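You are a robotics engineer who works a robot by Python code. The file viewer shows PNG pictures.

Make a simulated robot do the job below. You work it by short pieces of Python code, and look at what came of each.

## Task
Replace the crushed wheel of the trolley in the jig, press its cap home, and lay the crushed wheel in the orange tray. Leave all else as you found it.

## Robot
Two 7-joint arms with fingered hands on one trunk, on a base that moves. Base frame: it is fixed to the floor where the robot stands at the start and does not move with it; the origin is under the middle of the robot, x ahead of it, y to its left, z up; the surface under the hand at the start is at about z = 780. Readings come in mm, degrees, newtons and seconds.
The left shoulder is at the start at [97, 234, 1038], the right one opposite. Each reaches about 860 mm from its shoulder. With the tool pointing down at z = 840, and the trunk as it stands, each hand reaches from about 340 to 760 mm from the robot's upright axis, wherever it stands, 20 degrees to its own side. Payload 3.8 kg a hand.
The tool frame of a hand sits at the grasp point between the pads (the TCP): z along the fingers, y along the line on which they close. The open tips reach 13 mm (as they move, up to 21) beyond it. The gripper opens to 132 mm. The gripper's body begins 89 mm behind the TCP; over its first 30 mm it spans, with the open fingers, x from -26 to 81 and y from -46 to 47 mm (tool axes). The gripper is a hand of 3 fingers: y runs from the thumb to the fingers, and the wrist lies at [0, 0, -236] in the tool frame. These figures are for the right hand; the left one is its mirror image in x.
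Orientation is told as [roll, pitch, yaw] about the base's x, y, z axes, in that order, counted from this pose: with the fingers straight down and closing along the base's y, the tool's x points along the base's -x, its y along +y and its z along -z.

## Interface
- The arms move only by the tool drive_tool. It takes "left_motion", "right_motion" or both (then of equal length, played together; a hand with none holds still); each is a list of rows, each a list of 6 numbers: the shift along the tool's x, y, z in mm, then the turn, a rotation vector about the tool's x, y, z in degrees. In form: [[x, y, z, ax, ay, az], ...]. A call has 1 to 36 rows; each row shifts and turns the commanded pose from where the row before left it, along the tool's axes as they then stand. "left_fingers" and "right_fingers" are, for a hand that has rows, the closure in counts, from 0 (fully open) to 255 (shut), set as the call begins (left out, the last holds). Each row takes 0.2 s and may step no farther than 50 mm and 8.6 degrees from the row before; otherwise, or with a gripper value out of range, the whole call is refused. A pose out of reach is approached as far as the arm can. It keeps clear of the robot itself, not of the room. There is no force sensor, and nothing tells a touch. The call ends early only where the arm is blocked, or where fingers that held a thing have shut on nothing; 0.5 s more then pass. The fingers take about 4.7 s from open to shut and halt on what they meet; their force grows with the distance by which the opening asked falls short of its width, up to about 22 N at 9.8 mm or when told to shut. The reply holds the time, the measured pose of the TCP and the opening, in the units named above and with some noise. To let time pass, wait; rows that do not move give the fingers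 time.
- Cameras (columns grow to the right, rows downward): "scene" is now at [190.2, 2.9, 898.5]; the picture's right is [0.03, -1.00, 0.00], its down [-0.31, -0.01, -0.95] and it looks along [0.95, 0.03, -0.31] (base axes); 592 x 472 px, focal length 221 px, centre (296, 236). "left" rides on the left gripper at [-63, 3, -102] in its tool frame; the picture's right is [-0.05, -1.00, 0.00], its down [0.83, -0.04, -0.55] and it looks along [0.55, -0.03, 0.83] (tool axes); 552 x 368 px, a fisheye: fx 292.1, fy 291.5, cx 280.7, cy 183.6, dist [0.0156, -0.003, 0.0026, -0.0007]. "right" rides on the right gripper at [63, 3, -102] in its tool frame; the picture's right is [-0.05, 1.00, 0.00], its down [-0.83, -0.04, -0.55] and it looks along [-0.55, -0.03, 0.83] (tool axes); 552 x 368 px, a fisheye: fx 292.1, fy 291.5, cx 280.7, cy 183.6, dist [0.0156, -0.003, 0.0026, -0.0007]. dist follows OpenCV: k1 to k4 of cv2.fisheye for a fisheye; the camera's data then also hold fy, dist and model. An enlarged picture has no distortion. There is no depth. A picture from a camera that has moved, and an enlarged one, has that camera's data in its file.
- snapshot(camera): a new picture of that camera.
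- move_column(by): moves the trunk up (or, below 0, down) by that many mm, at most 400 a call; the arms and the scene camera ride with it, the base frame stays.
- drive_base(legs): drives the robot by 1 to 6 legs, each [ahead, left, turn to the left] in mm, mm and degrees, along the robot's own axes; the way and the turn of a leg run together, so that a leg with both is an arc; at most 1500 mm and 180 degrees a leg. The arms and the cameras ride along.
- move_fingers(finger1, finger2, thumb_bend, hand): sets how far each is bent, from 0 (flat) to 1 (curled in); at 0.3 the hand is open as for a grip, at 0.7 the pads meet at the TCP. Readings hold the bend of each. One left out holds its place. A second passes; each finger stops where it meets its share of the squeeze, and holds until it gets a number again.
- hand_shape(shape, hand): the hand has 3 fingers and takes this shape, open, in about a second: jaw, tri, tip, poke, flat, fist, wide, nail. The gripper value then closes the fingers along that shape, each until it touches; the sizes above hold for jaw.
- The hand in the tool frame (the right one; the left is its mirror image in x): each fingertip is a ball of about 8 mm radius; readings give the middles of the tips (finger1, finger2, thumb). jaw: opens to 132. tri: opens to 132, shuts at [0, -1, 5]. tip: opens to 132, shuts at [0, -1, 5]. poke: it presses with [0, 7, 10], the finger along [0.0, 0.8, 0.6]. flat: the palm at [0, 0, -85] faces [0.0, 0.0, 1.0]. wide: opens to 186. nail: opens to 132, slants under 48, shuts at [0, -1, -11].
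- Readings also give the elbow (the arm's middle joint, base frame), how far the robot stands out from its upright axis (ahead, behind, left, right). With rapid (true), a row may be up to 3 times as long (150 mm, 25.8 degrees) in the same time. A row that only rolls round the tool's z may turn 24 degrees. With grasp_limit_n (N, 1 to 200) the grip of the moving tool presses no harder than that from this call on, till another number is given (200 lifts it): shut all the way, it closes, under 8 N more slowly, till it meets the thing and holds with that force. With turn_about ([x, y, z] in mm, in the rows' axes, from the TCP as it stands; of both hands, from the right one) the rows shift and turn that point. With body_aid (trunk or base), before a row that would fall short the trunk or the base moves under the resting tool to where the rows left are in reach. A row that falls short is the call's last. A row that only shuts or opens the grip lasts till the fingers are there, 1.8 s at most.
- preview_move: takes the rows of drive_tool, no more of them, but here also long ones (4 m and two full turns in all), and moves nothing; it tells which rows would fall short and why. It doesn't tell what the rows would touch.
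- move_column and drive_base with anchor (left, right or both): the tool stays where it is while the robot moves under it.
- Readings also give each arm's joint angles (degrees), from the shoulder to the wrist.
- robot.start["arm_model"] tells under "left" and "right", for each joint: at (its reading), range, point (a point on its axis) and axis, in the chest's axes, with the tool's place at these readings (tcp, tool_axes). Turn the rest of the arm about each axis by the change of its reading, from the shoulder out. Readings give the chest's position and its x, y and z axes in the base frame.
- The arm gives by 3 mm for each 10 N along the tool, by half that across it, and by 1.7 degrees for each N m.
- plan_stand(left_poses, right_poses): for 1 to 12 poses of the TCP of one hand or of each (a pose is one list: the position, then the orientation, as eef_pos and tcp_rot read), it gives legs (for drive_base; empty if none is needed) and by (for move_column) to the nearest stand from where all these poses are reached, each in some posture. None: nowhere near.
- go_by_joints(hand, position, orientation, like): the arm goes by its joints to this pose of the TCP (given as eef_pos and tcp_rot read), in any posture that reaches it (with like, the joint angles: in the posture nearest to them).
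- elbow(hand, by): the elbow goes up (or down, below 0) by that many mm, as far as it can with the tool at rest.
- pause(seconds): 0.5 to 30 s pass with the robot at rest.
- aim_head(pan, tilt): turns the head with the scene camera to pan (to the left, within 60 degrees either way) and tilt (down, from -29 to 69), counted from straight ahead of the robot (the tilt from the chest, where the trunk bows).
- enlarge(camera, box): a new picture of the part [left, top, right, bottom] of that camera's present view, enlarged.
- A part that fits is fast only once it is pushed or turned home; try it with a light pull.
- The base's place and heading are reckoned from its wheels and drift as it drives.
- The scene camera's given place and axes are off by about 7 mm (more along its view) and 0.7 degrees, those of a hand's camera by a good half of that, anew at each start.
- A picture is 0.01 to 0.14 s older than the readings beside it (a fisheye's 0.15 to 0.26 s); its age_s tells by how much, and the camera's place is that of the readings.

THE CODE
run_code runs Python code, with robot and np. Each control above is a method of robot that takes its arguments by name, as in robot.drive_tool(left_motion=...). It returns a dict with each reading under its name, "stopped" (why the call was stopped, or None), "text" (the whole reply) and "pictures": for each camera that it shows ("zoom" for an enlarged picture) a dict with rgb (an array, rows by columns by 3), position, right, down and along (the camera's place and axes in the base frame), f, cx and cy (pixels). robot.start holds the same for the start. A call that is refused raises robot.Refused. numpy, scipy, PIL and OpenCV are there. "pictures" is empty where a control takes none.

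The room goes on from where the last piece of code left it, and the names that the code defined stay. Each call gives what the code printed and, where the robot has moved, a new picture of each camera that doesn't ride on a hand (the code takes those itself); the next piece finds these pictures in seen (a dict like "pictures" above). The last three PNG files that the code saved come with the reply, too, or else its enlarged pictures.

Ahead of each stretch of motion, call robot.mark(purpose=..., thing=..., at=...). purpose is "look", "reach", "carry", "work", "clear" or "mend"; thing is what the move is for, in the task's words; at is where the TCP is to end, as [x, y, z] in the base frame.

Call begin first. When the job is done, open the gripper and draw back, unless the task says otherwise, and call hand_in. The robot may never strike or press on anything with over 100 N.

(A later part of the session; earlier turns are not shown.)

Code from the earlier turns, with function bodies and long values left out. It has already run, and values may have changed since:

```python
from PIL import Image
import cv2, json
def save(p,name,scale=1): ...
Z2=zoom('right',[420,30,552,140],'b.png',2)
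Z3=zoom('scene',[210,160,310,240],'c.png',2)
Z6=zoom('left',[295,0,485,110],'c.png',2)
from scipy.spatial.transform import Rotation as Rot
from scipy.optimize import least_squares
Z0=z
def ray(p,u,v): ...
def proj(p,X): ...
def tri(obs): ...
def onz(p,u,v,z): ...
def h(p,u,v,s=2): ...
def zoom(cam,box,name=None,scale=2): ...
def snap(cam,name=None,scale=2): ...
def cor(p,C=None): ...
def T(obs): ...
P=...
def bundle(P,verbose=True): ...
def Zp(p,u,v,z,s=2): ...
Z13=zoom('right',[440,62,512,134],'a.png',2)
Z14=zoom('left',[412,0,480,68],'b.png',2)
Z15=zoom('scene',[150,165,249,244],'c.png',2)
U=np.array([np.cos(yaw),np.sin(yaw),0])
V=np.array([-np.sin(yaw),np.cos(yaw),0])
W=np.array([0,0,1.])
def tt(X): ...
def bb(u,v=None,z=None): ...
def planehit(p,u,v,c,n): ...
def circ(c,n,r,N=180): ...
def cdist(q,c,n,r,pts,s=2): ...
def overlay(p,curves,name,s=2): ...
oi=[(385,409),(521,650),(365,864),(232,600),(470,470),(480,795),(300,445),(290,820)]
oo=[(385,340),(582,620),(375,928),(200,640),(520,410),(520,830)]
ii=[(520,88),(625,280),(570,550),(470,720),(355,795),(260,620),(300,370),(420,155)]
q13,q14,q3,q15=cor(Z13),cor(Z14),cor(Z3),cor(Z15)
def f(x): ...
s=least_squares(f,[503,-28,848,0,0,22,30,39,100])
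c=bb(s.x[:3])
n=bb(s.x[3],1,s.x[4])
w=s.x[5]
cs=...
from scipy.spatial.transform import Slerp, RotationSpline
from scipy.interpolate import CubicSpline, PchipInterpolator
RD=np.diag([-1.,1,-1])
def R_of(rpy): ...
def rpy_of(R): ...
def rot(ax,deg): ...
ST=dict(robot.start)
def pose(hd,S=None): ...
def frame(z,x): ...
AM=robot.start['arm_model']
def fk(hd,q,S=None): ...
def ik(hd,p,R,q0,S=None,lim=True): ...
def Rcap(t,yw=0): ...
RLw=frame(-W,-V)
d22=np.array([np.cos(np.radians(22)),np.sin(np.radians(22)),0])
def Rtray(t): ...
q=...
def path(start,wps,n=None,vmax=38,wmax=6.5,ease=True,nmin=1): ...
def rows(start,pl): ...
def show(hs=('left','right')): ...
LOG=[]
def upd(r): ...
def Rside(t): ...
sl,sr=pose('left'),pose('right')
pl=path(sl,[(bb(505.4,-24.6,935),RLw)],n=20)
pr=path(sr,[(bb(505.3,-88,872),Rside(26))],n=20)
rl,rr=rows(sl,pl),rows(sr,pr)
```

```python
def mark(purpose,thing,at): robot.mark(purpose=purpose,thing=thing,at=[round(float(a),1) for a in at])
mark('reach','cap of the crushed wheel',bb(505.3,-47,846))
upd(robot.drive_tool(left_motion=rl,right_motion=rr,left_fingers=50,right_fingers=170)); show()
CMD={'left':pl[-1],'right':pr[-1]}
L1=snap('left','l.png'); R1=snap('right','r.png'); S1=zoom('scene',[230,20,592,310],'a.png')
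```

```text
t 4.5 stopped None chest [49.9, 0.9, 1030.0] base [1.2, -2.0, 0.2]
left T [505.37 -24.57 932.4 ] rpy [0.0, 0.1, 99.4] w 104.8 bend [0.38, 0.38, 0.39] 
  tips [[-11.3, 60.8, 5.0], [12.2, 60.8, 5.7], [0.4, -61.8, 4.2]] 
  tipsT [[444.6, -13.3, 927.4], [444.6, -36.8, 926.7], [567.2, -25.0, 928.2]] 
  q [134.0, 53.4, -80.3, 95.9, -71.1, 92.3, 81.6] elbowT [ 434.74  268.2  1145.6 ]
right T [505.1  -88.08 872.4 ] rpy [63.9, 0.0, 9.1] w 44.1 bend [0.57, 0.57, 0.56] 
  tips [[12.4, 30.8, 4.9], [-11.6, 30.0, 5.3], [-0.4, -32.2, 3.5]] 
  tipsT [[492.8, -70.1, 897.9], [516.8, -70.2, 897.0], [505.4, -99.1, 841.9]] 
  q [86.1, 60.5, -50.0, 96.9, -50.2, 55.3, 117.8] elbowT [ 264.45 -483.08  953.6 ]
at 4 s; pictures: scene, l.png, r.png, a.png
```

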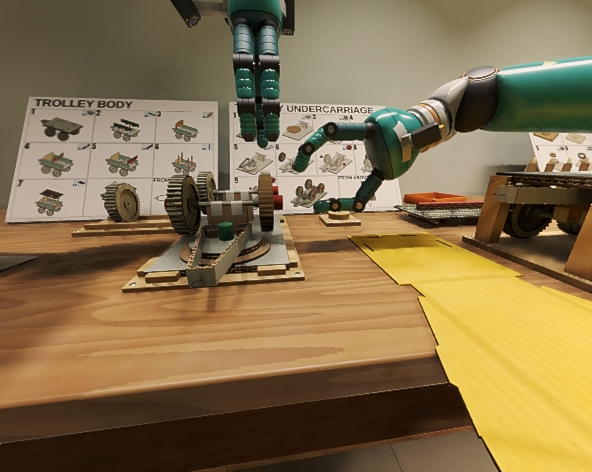

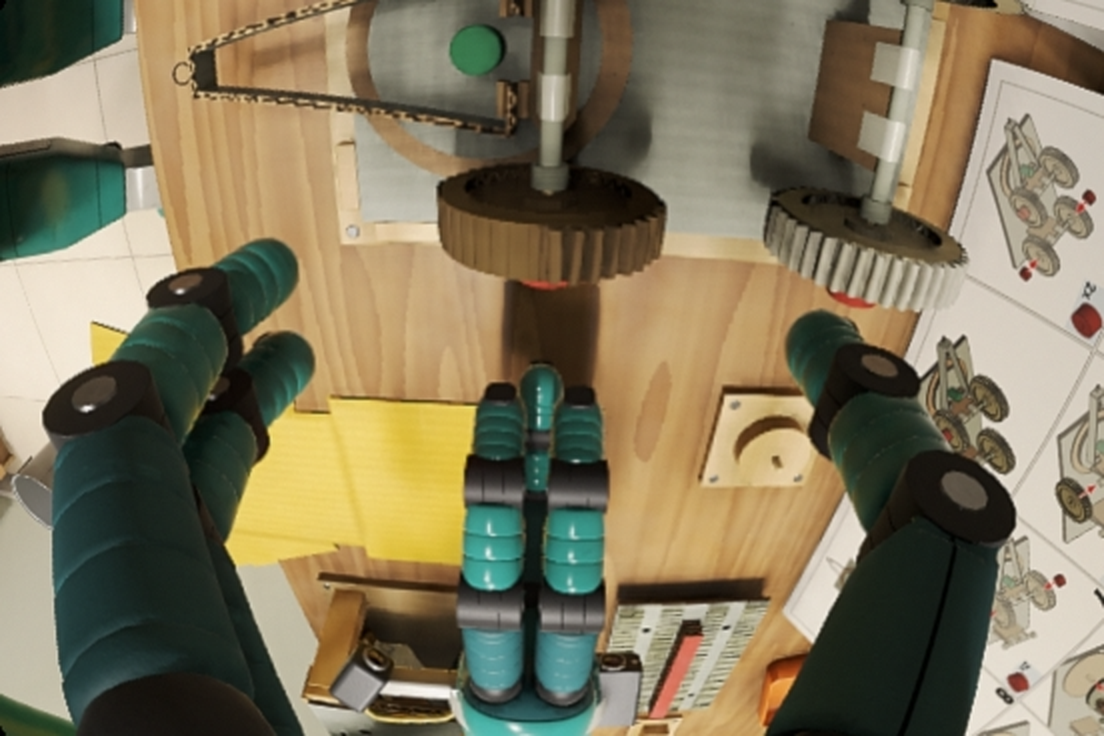

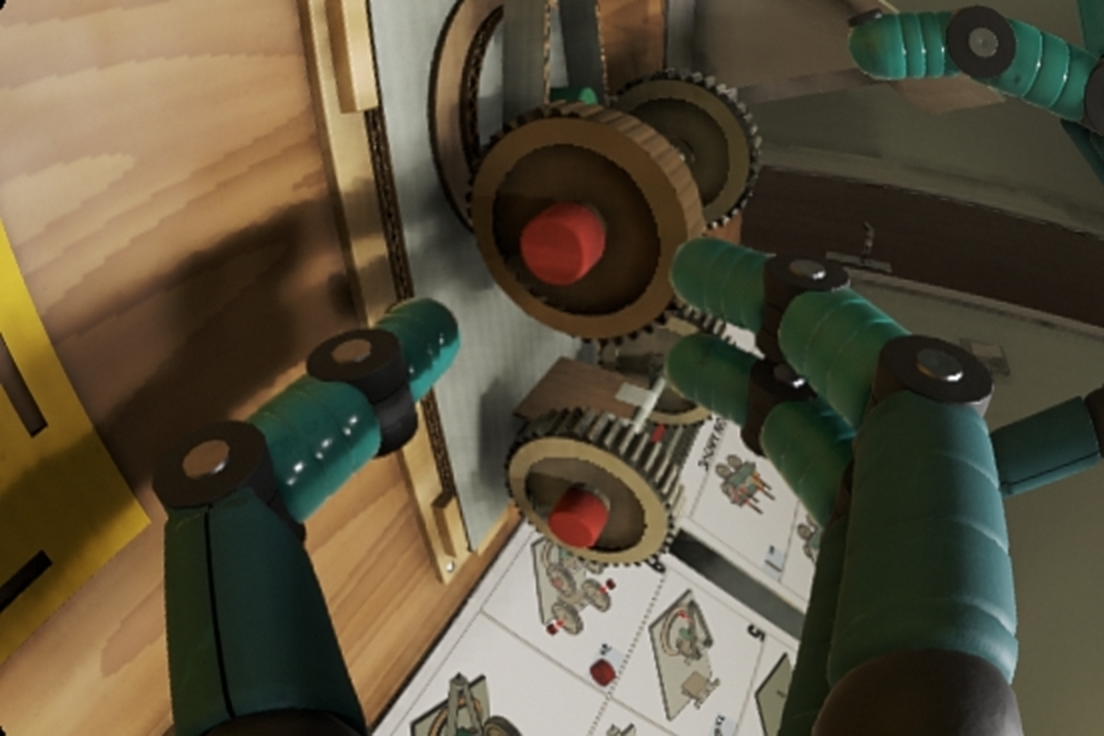

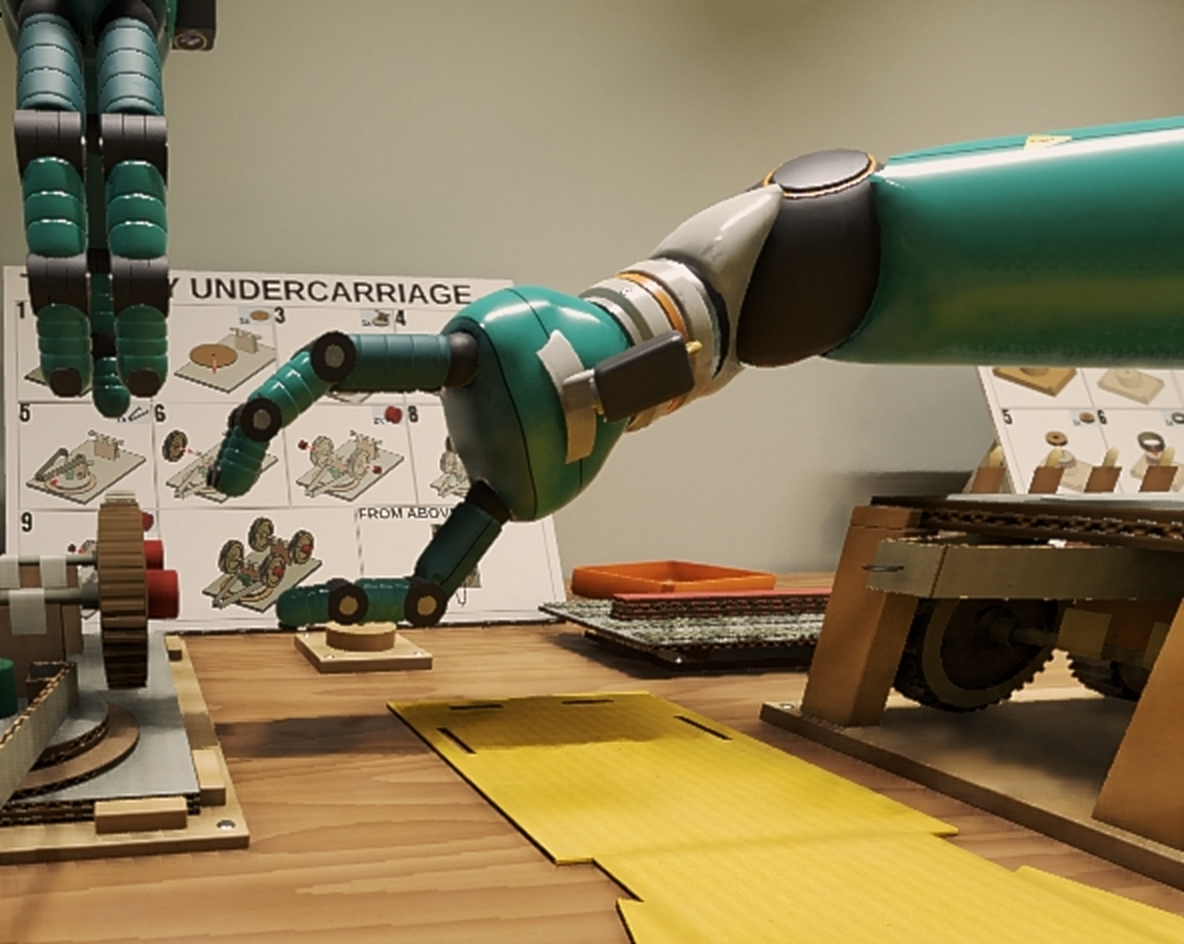

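```python
R1z=zoom('right',[225,40,365,180],'a.png'); L1z=zoom('left',[195,0,345,150],'b.png')
upd(robot.move_fingers(finger1=0.76,finger2=0.76,thumb_bend=0.52,hand='right')); show(['right'])
S2=zoom('scene',[250,110,400,230],'c.png')
```

```text
t 5.7 stopped None chest [50.0, 0.8, 1030.0] base [1.2, -2.0, 0.2]
right T [505.16 -88.29 872.6 ] rpy [63.9, -0.1, 9.0] w 24.2 bend [0.76, 0.76, 0.52] 
  tips [[11.6, -2.2, -2.3], [-12.0, -1.7, -2.3], [0.3, -38.2, 3.9]] 
  tipsT [[493.5, -91.2, 871.6], [517.1, -91.2, 872.1], [504.8, -101.6, 836.6]] 
  q [86.2, 60.5, -50.0, 96.9, -50.2, 55.3, 117.9] elbowT [ 264.45 -483.08  953.6 ]
at 6 s; pictures: scene, a.png, b.png, c.png
```

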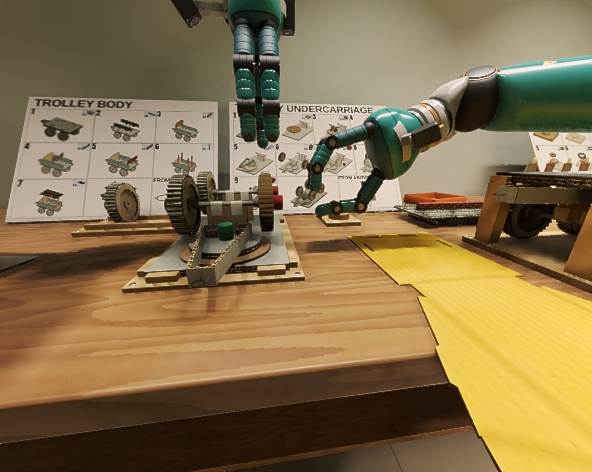

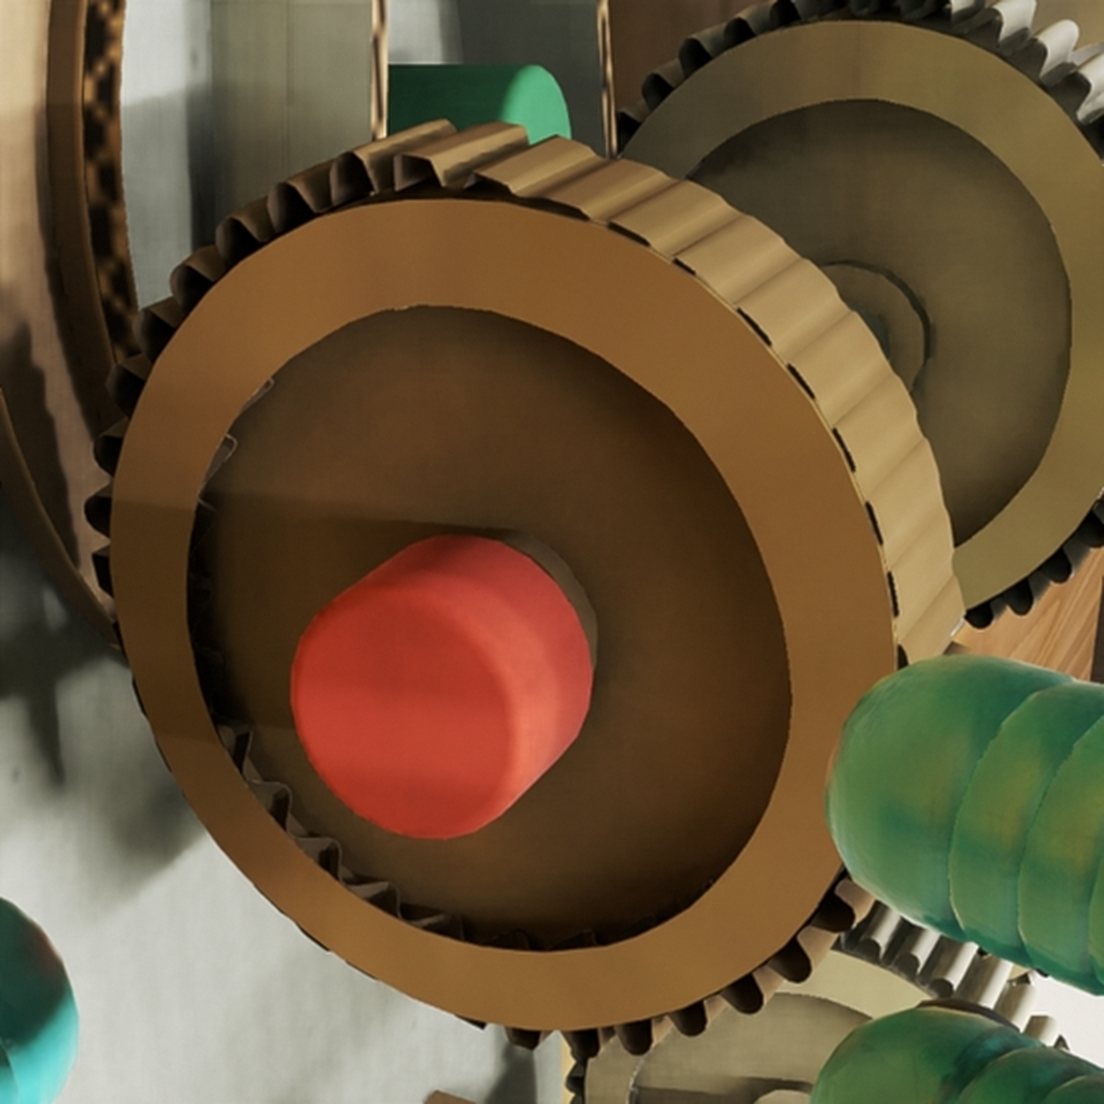

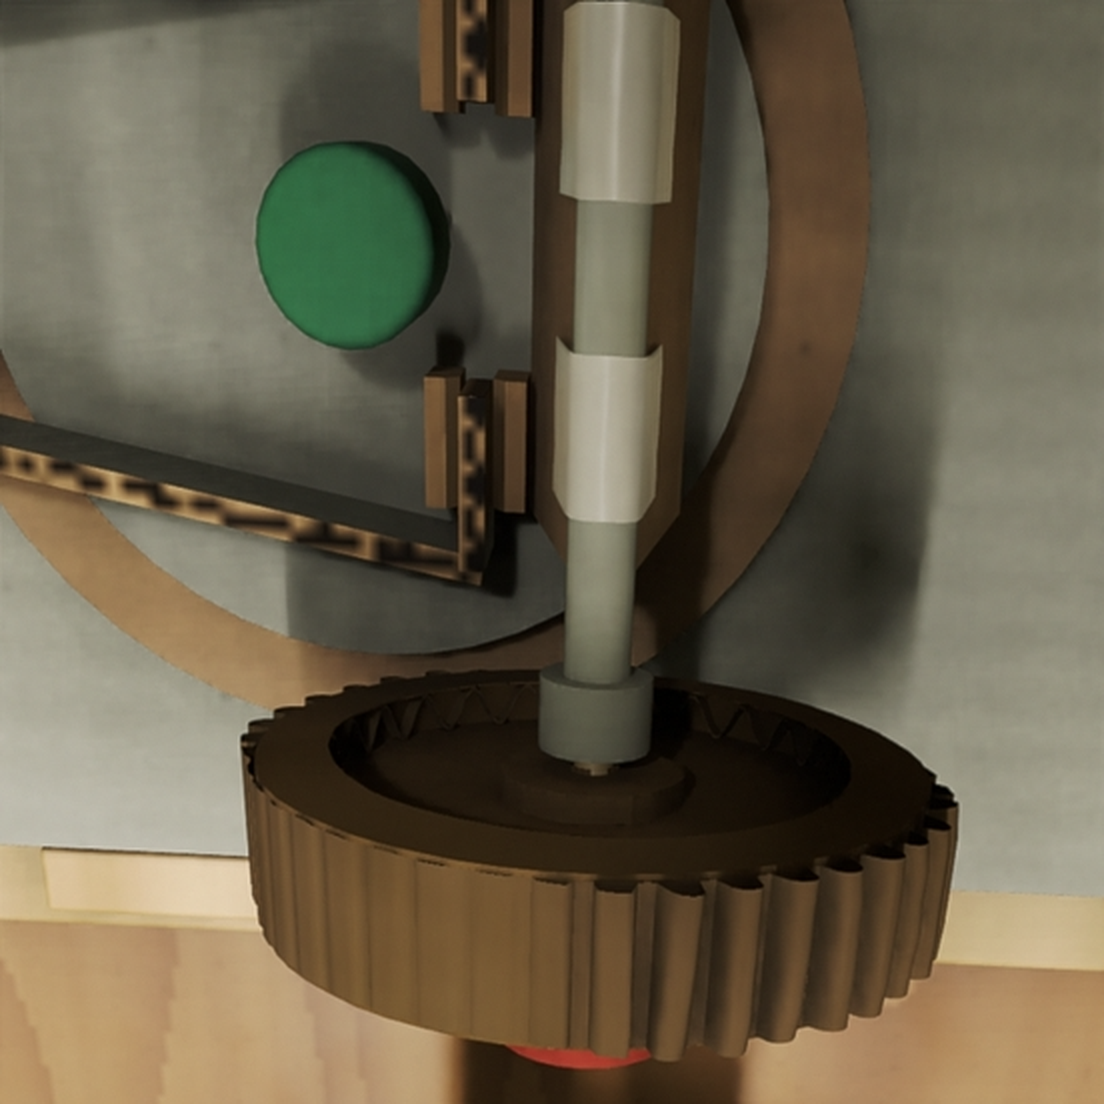

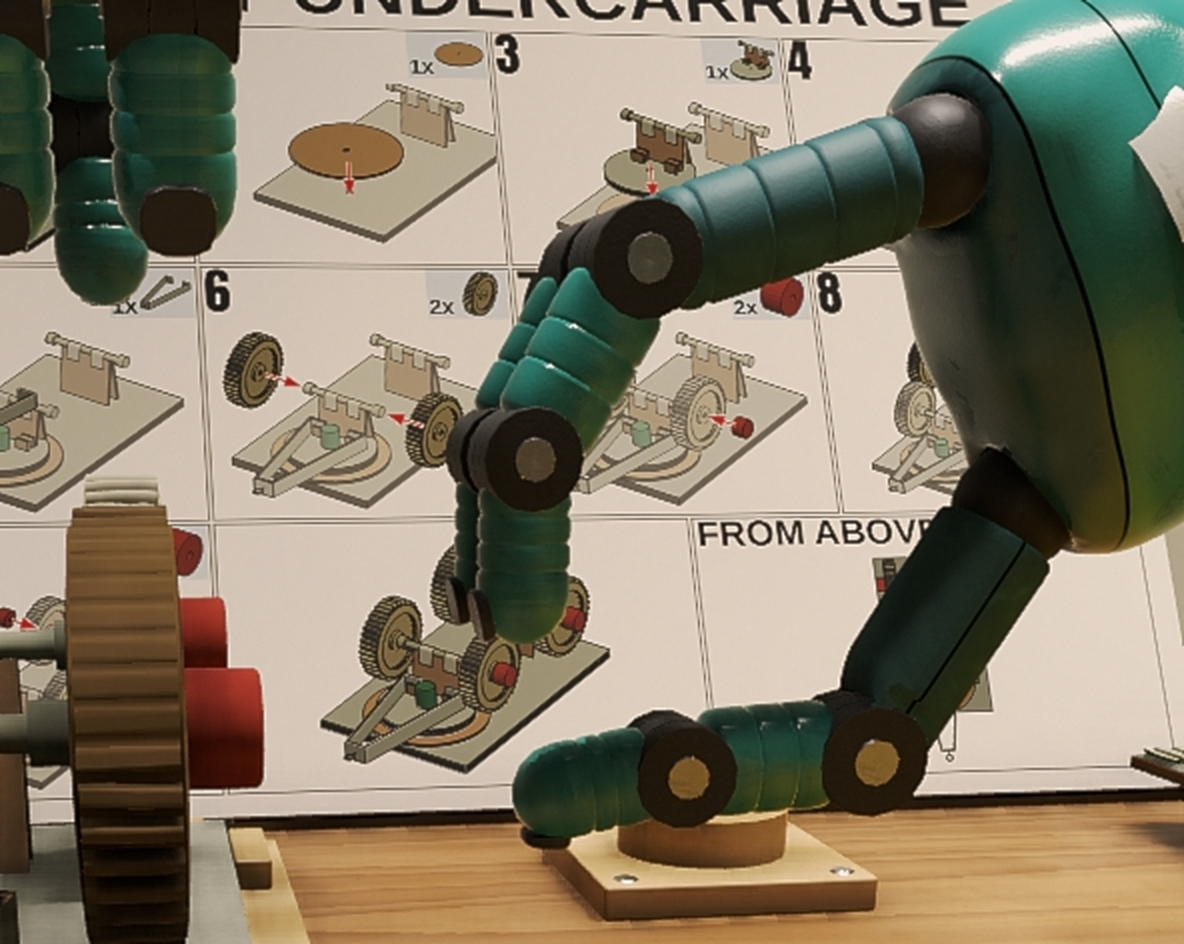

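```python
P['screwNR'].append(h(L1,351,232)); P['green'].append(h(L1z,345,245)); P['pegNL'].append(h(L1,734,405)); P['pegNR'].append(h(L1,713,479)); P['yellowFL'].append(h(R1,150,521))
P['ring1']=[h(L1,182,73),h(Z6,386,1045),h(Z0,236,393,1)]
P['pegNL'].append(h(S2,626,879));P['pegNR'].append(h(S2,842,871))
bundle(P,False)
for k in ['screwNL','screwNR','green','spare','pegNL','pegNR','yellowFL','ring1','deckFL']: X,e=T(P[k]); print(k,tt(X),e)
def tipsW(hd,S=None):
    S=S or ST; p,R=pose(hd,S); return [p+R@np.array(a) for a in S[hd+'_fingertips']]
def balls(p,Xs,r=8): return [circ(X,X-cor(p)['position'],r) for X in Xs]
q13,q14,q15,qr,ql=cor(Z13),cor(Z14),cor(Z15),cor(R1z),cor(L1z)
ri_=[(425,305),(670,400),(791,700),(750,850),(560,951),(330,870),(187,600),(240,415)]
ro_=[(430,199),(760,345),(897,660),(570,1030),(300,928),(111,560),(180,320),(780,958)]
def f(x):
    c=bb(x[:3]); n=bb(x[3],1,x[4]); n/=np.linalg.norm(n); w,ri,ro,L=x[5:9]
    return np.r_[cdist(q13,c-n*w/2,n,ri,oi),cdist(q13,c-n*w/2,n,ro,oo),cdist(q14,c+n*w/2,n,ri,ii),
      cdist(qr,c-n*w/2,n,ri,ri_),cdist(qr,c-n*w/2,n,ro,ro_),cdist(ql,c+n*w/2,n,ri,[(329,748),(851,770),(600,835),(420,812),(760,822),(450,688),(750,702)]),
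      cdist(q15,c+n*L,n,ri,[(490,230),(427,400),(545,730),(460,610),(585,420)]),cdist(q15,c+n*L,n,ro,[(467,149),(388,400),(530,801),(430,670)]),
      cdist(qr,c+n*L,n,ri,[(860,99),(1071,310),(1010,490),(700,165),(1010,170)]),
      cdist(cor(Z2),c+n*L,n,ri,[(750,532),(836,625),(690,760),(790,715),(610,680)])]
s=least_squares(f,[505,-25,845,0,0,18,27,36,96]); print(s.x,np.degrees(s.x[3:5]),np.abs(s.fun).max())
c=bb(s.x[:3]); n=bb(s.x[3],1,s.x[4]); w=s.x[5]
cs=[circ(c-n*w/2,n,s.x[7]),circ(c+n*w/2,n,s.x[7]),circ(c-n*23,n,10),circ(c-n*7,n,10)]
R2z=zoom('right',[170,70,340,240])
overlay(R2z,cs+balls(R2z,tipsW('right')),'a.png');overlay(L1,cs+balls(L1,tipsW('left')+tipsW('right',LOG[0])),'b.png');overlay(S2,cs+balls(S2,tipsW('right')+tipsW('left')),'c.png')
```

```text
{'scene': array([-1.85, -9.62, 13.35, -0.79, -0.31, -0.57]), 'left': array([ 3.2 , -0.12,  3.58, -0.09,  0.21, -0.05]), 'right': array([-0.01,  4.97, -0.61,  0.6 , -0.31, -0.05])}
screwNL [414.5  107.46 786.27] [0.26 0.21 0.22]
screwNR [414.75 -58.55 788.58] [0.1  0.06 0.41 0.39]
green [477.74  24.58 828.07] [0.06 0.18 0.17 0.02]
spare [646.58 226.24 826.1 ] [0.05 0.05]
pegNL [ 608.94 -146.65  791.45] [0.13 0.1  0.07 0.04]
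pegNR [ 609.25 -202.44  791.86] [0.12 0.12 0.14 0.12]
yellowFL [ 538.86 -158.23  785.54] [0.09 0.41 0.16 0.25]
ring1 [355.17  24.44 817.23] [0.32 0.27 0.11]
deckFL [ 484.26 -343.33  890.23] [0.19 0.19]
[505.13 -27.3  847.31  -0.01  -0.    16.35  27.04  35.03  94.89] [-0.36 -0.27] 14.006233750345979
at 6 s; pictures: a.png, b.png, c.png
```

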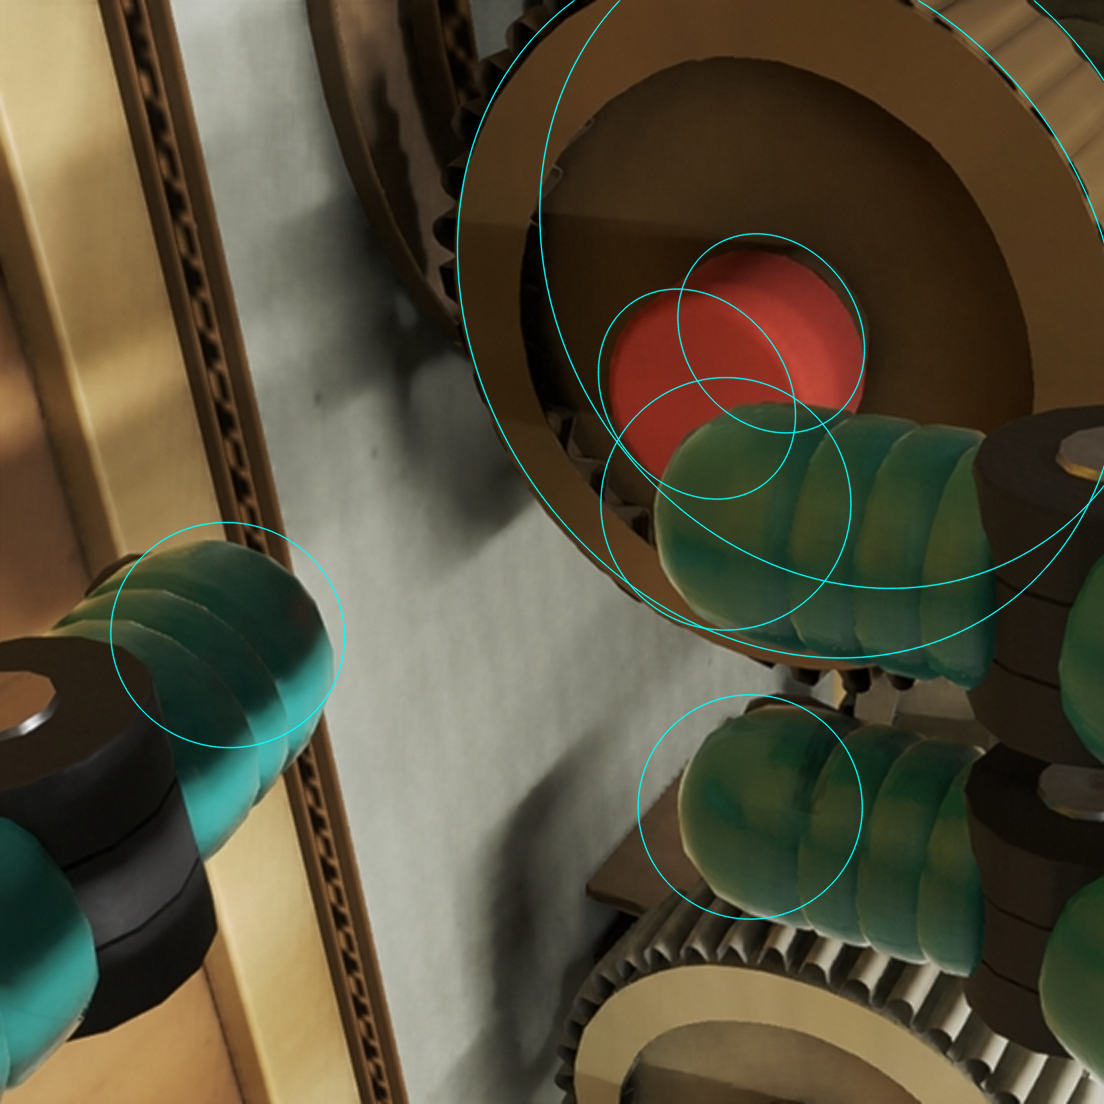

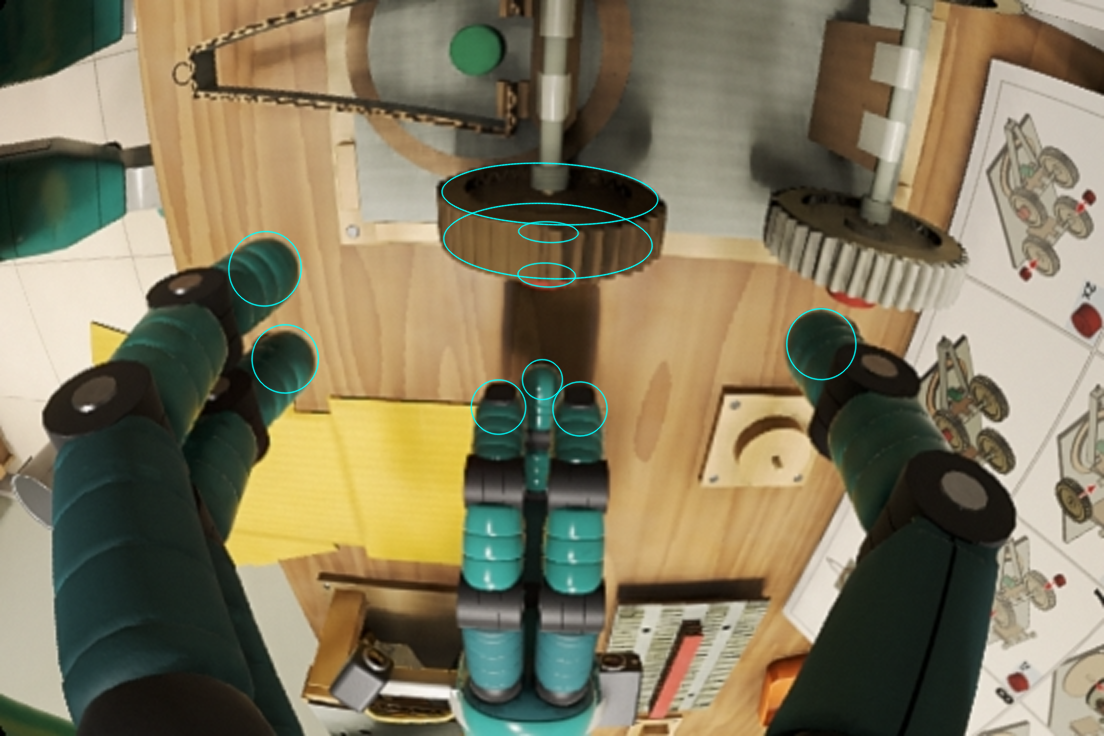

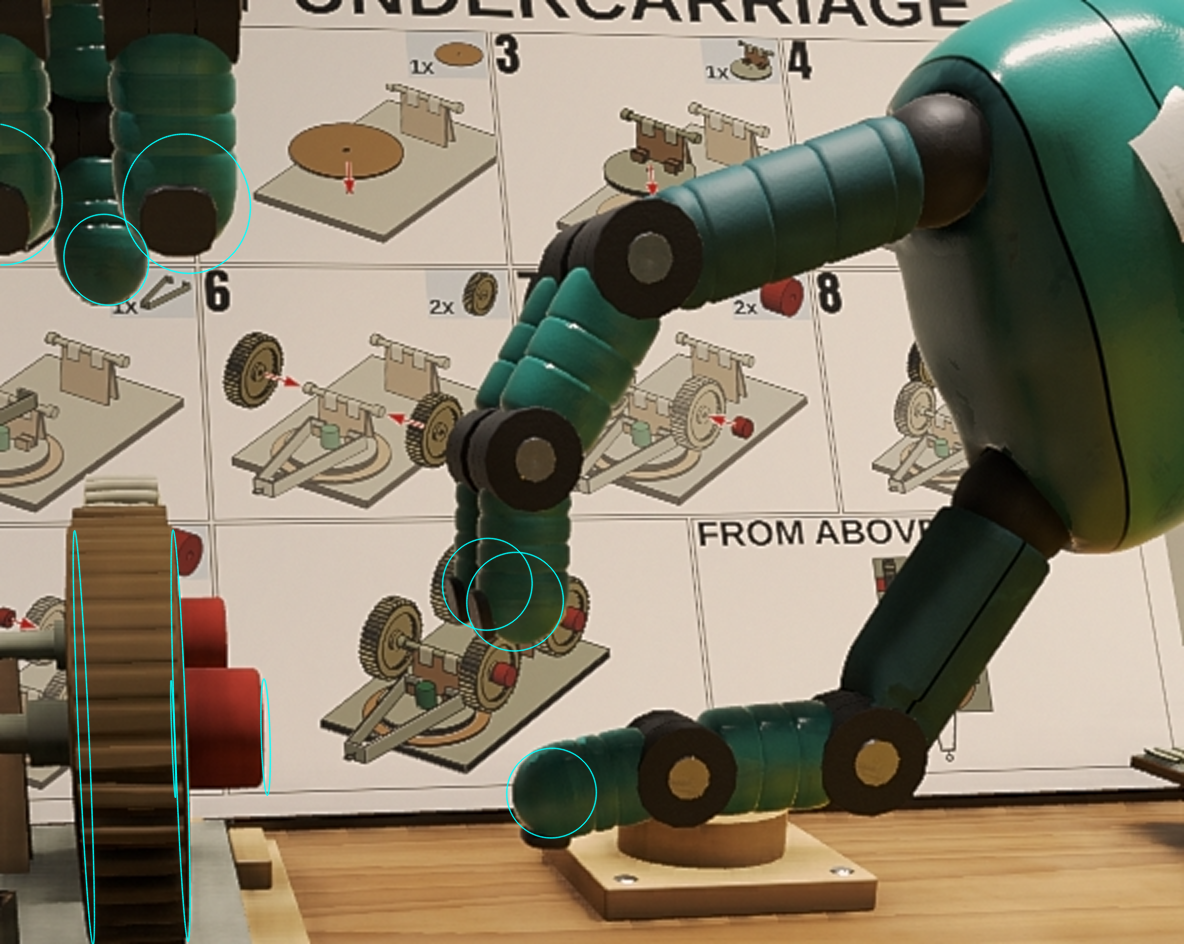

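```python
def go(left=None,right=None,n=None,lf=None,rf=None,vmax=38,wmax=6.5,ease=True,preview=False,meas=False,hold=0,**kw):
    tg={k:v for k,v in(('left',left),('right',right)) if v is not None}
    st={k:(pose(k) if meas else CMD[k]) for k in tg}
    if n is None: n=max(len(path(st[k],v,None,vmax,wmax,ease)) for k,v in tg.items())
    pls={k:path(st[k],v,n,vmax,wmax,ease) for k,v in tg.items()}
    a={k+'_motion':rows(st[k],pls[k])+[[0]*6]*hold for k in tg}
    if preview: print(n,robot.preview_move(**a)['text']); return
    if lf is not None: a['left_fingers']=lf
    if rf is not None: a['right_fingers']=rf
    r=upd(robot.drive_tool(**a,**kw))
    for k in tg:
        CMD[k]=pls[k][-1]; p,R=pose(k); print(k,'err',tt(p-CMD[k][0]),tt(Rot.from_matrix(R@CMD[k][1].T).as_rotvec(degrees=True)))
    show(list(tg)); return r
upd(robot.elbow(hand='right',by=95)); show(['right'])
Rc=Rside(17); ftip=np.array([-0.1,-2.0,-2.3])
go(right=[(bb(505.1,-55,863.1)-Rc@ftip,Rc)],n=6)
S3=zoom('scene',[240,150,340,230],'a.png'); S3b=zoom('scene',[330,60,592,270],'b.png'); L2z=zoom('left',[215,90,335,210],'c.png')
```

```text
t 7.2 stopped None chest [49.9, 0.7, 1029.8] base [1.2, -2.0, 0.2]
right T [505.13 -88.49 872.7 ] rpy [63.9, -0.1, 9.0] w 23.5 bend [0.76, 0.76, 0.52] 
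  tips [[11.6, -2.2, -2.3], [-11.7, -2.2, -2.1], [0.3, -38.2, 3.9]] 
  tipsT [[493.5, -91.4, 871.7], [516.8, -91.4, 871.7], [504.8, -101.8, 836.7]] 
  q [108.2, 67.7, -83.5, 97.5, -22.5, 43.8, 97.7] elbowT [ 276.07 -482.06 1043.1 ]
right err [-0.14 -1.77  0.06] [-0.1  0.1 -0.1]
t 8.6 stopped None chest [50.1, 0.8, 1029.8] base [1.2, -2.0, 0.2]
right T [504.86 -53.98 864.4 ] rpy [72.9, 0.1, 9.3] w 23.5 bend [0.76, 0.76, 0.52] 
  tips [[11.6, -2.2, -2.3], [-11.7, -2.2, -2.1], [0.3, -38.2, 3.9]] 
  tipsT [[493.3, -56.8, 863.0], [516.6, -56.7, 862.9], [504.5, -61.5, 826.7]] 
  q [100.1, 62.4, -77.5, 95.9, -17.1, 41.1, 90.3] elbowT [ 285.43 -472.67 1003.  ]
at 9 s; pictures: scene, a.png, b.png, c.png
```

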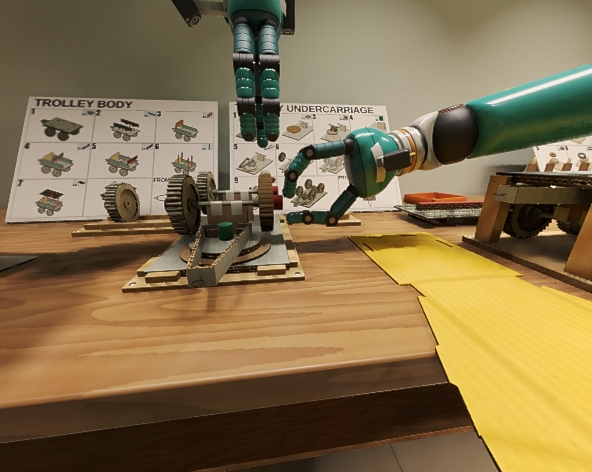

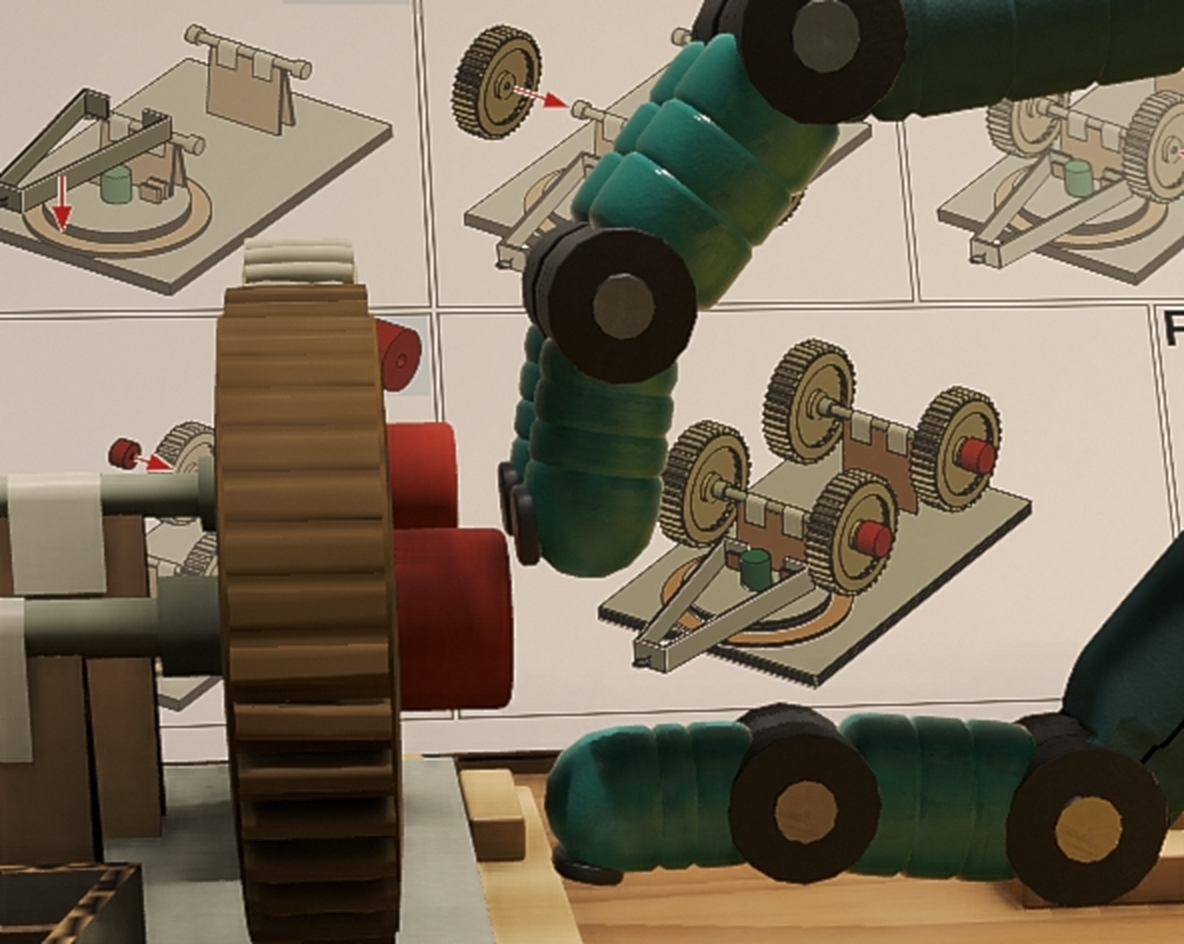

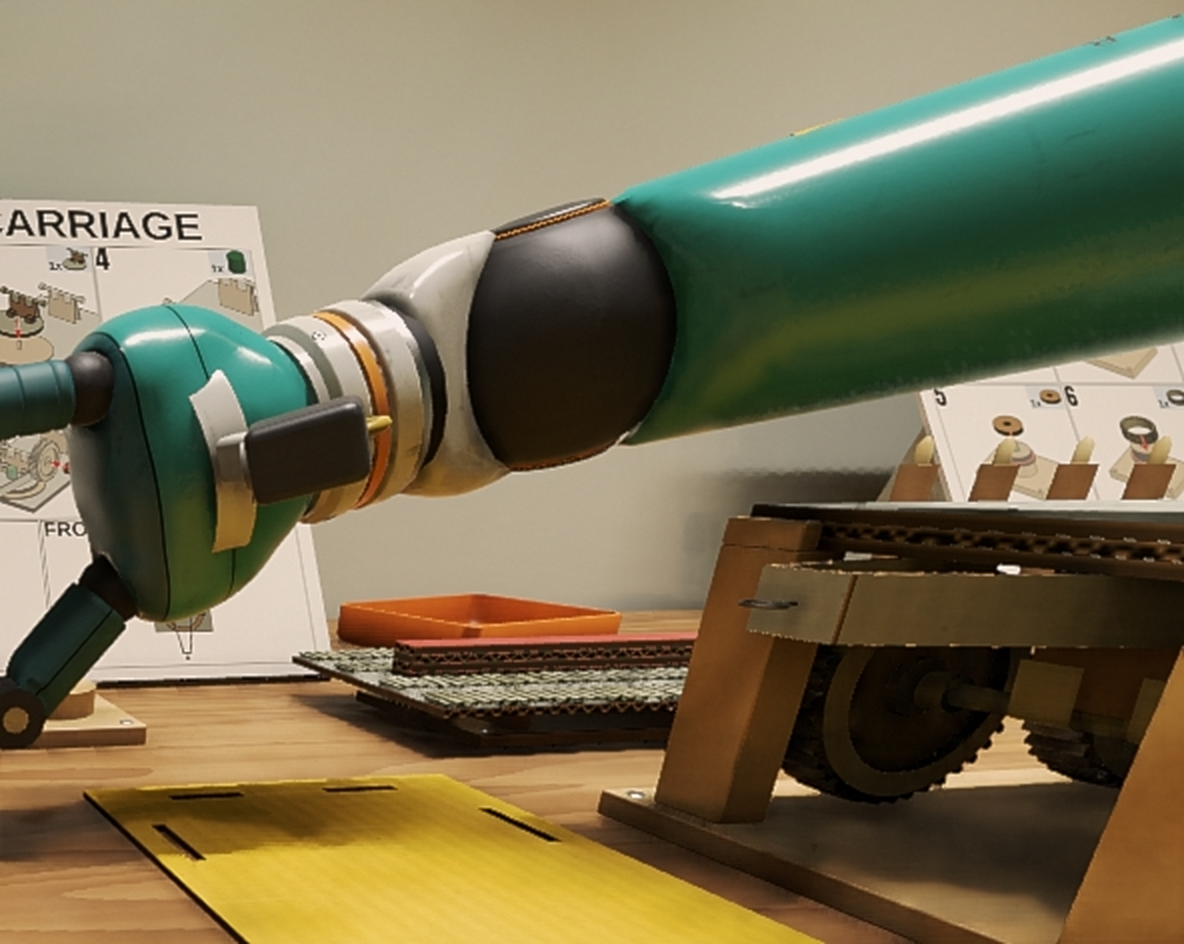

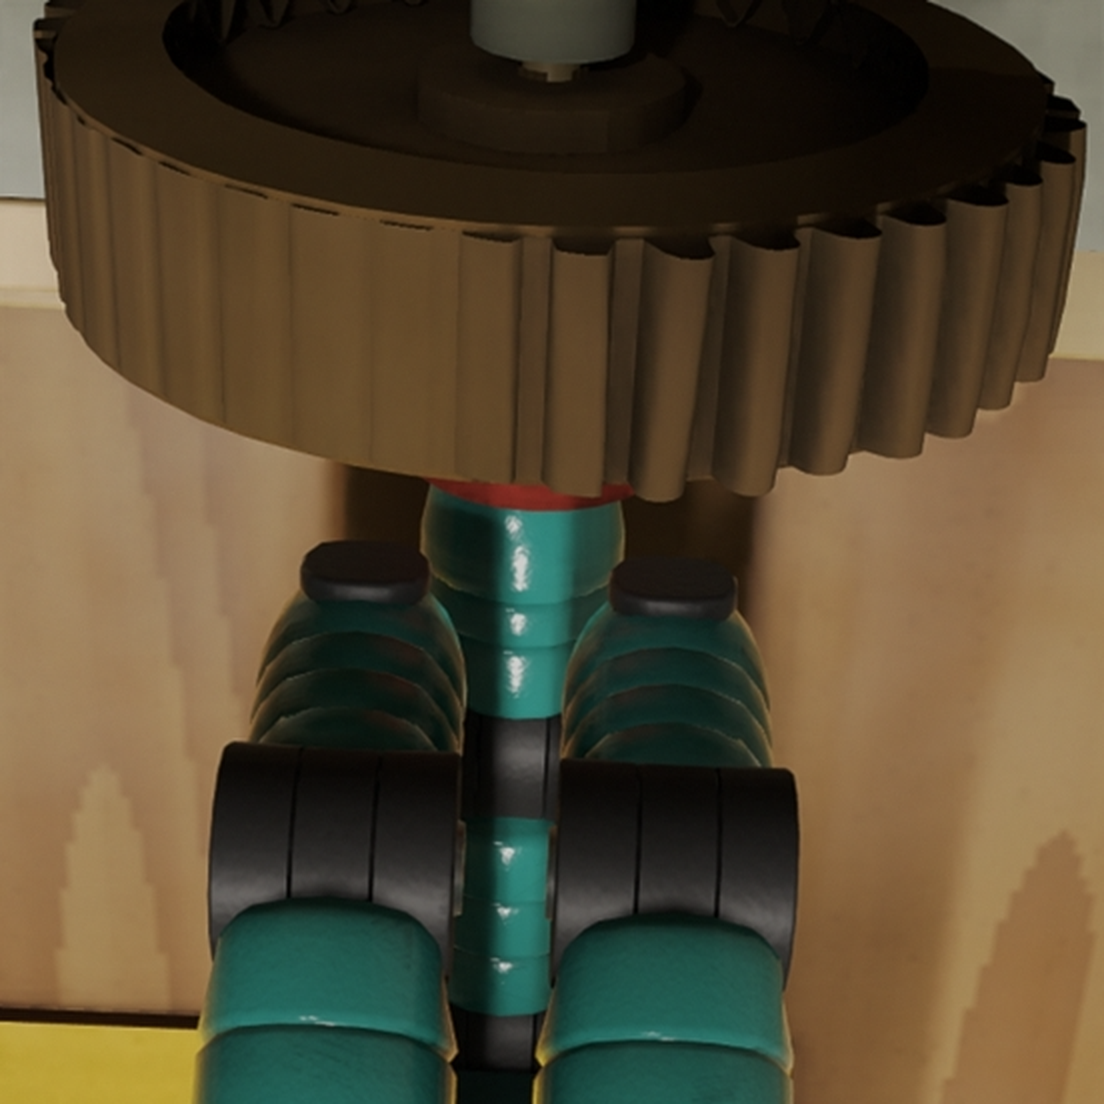

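```python
Rc=Rside(16.3)
go(right=[(bb(505.3,-39.6,863.6)-Rc@ftip,Rc)],n=4)
S4=zoom('scene',[240,150,340,230],'a.png'); R4=zoom('right',[150,70,320,240],'b.png'); L4=zoom('left',[215,90,335,210],'c.png')
```

```text
right err [ 1.27 -1.91 -0.47] [-0.3 -0.1 -0.1]
t 9.8 stopped None chest [50.0, 0.8, 1029.8] base [1.2, -2.0, 0.2]
right T [506.47 -38.74 864.4 ] rpy [73.4, -0.1, 9.3] w 23.8 bend [0.76, 0.76, 0.52] 
  tips [[11.6, -2.2, -2.3], [-11.7, -2.2, -2.1], [0.3, -38.2, 3.9]] 
  tipsT [[494.9, -41.6, 862.9], [518.2, -41.4, 862.9], [506.2, -45.9, 826.7]] 
  q [100.6, 60.6, -77.7, 95.9, -17.3, 39.4, 90.8] elbowT [ 293.48 -467.51  999.7 ]
at 10 s; pictures: scene, a.png, b.png, c.png
```

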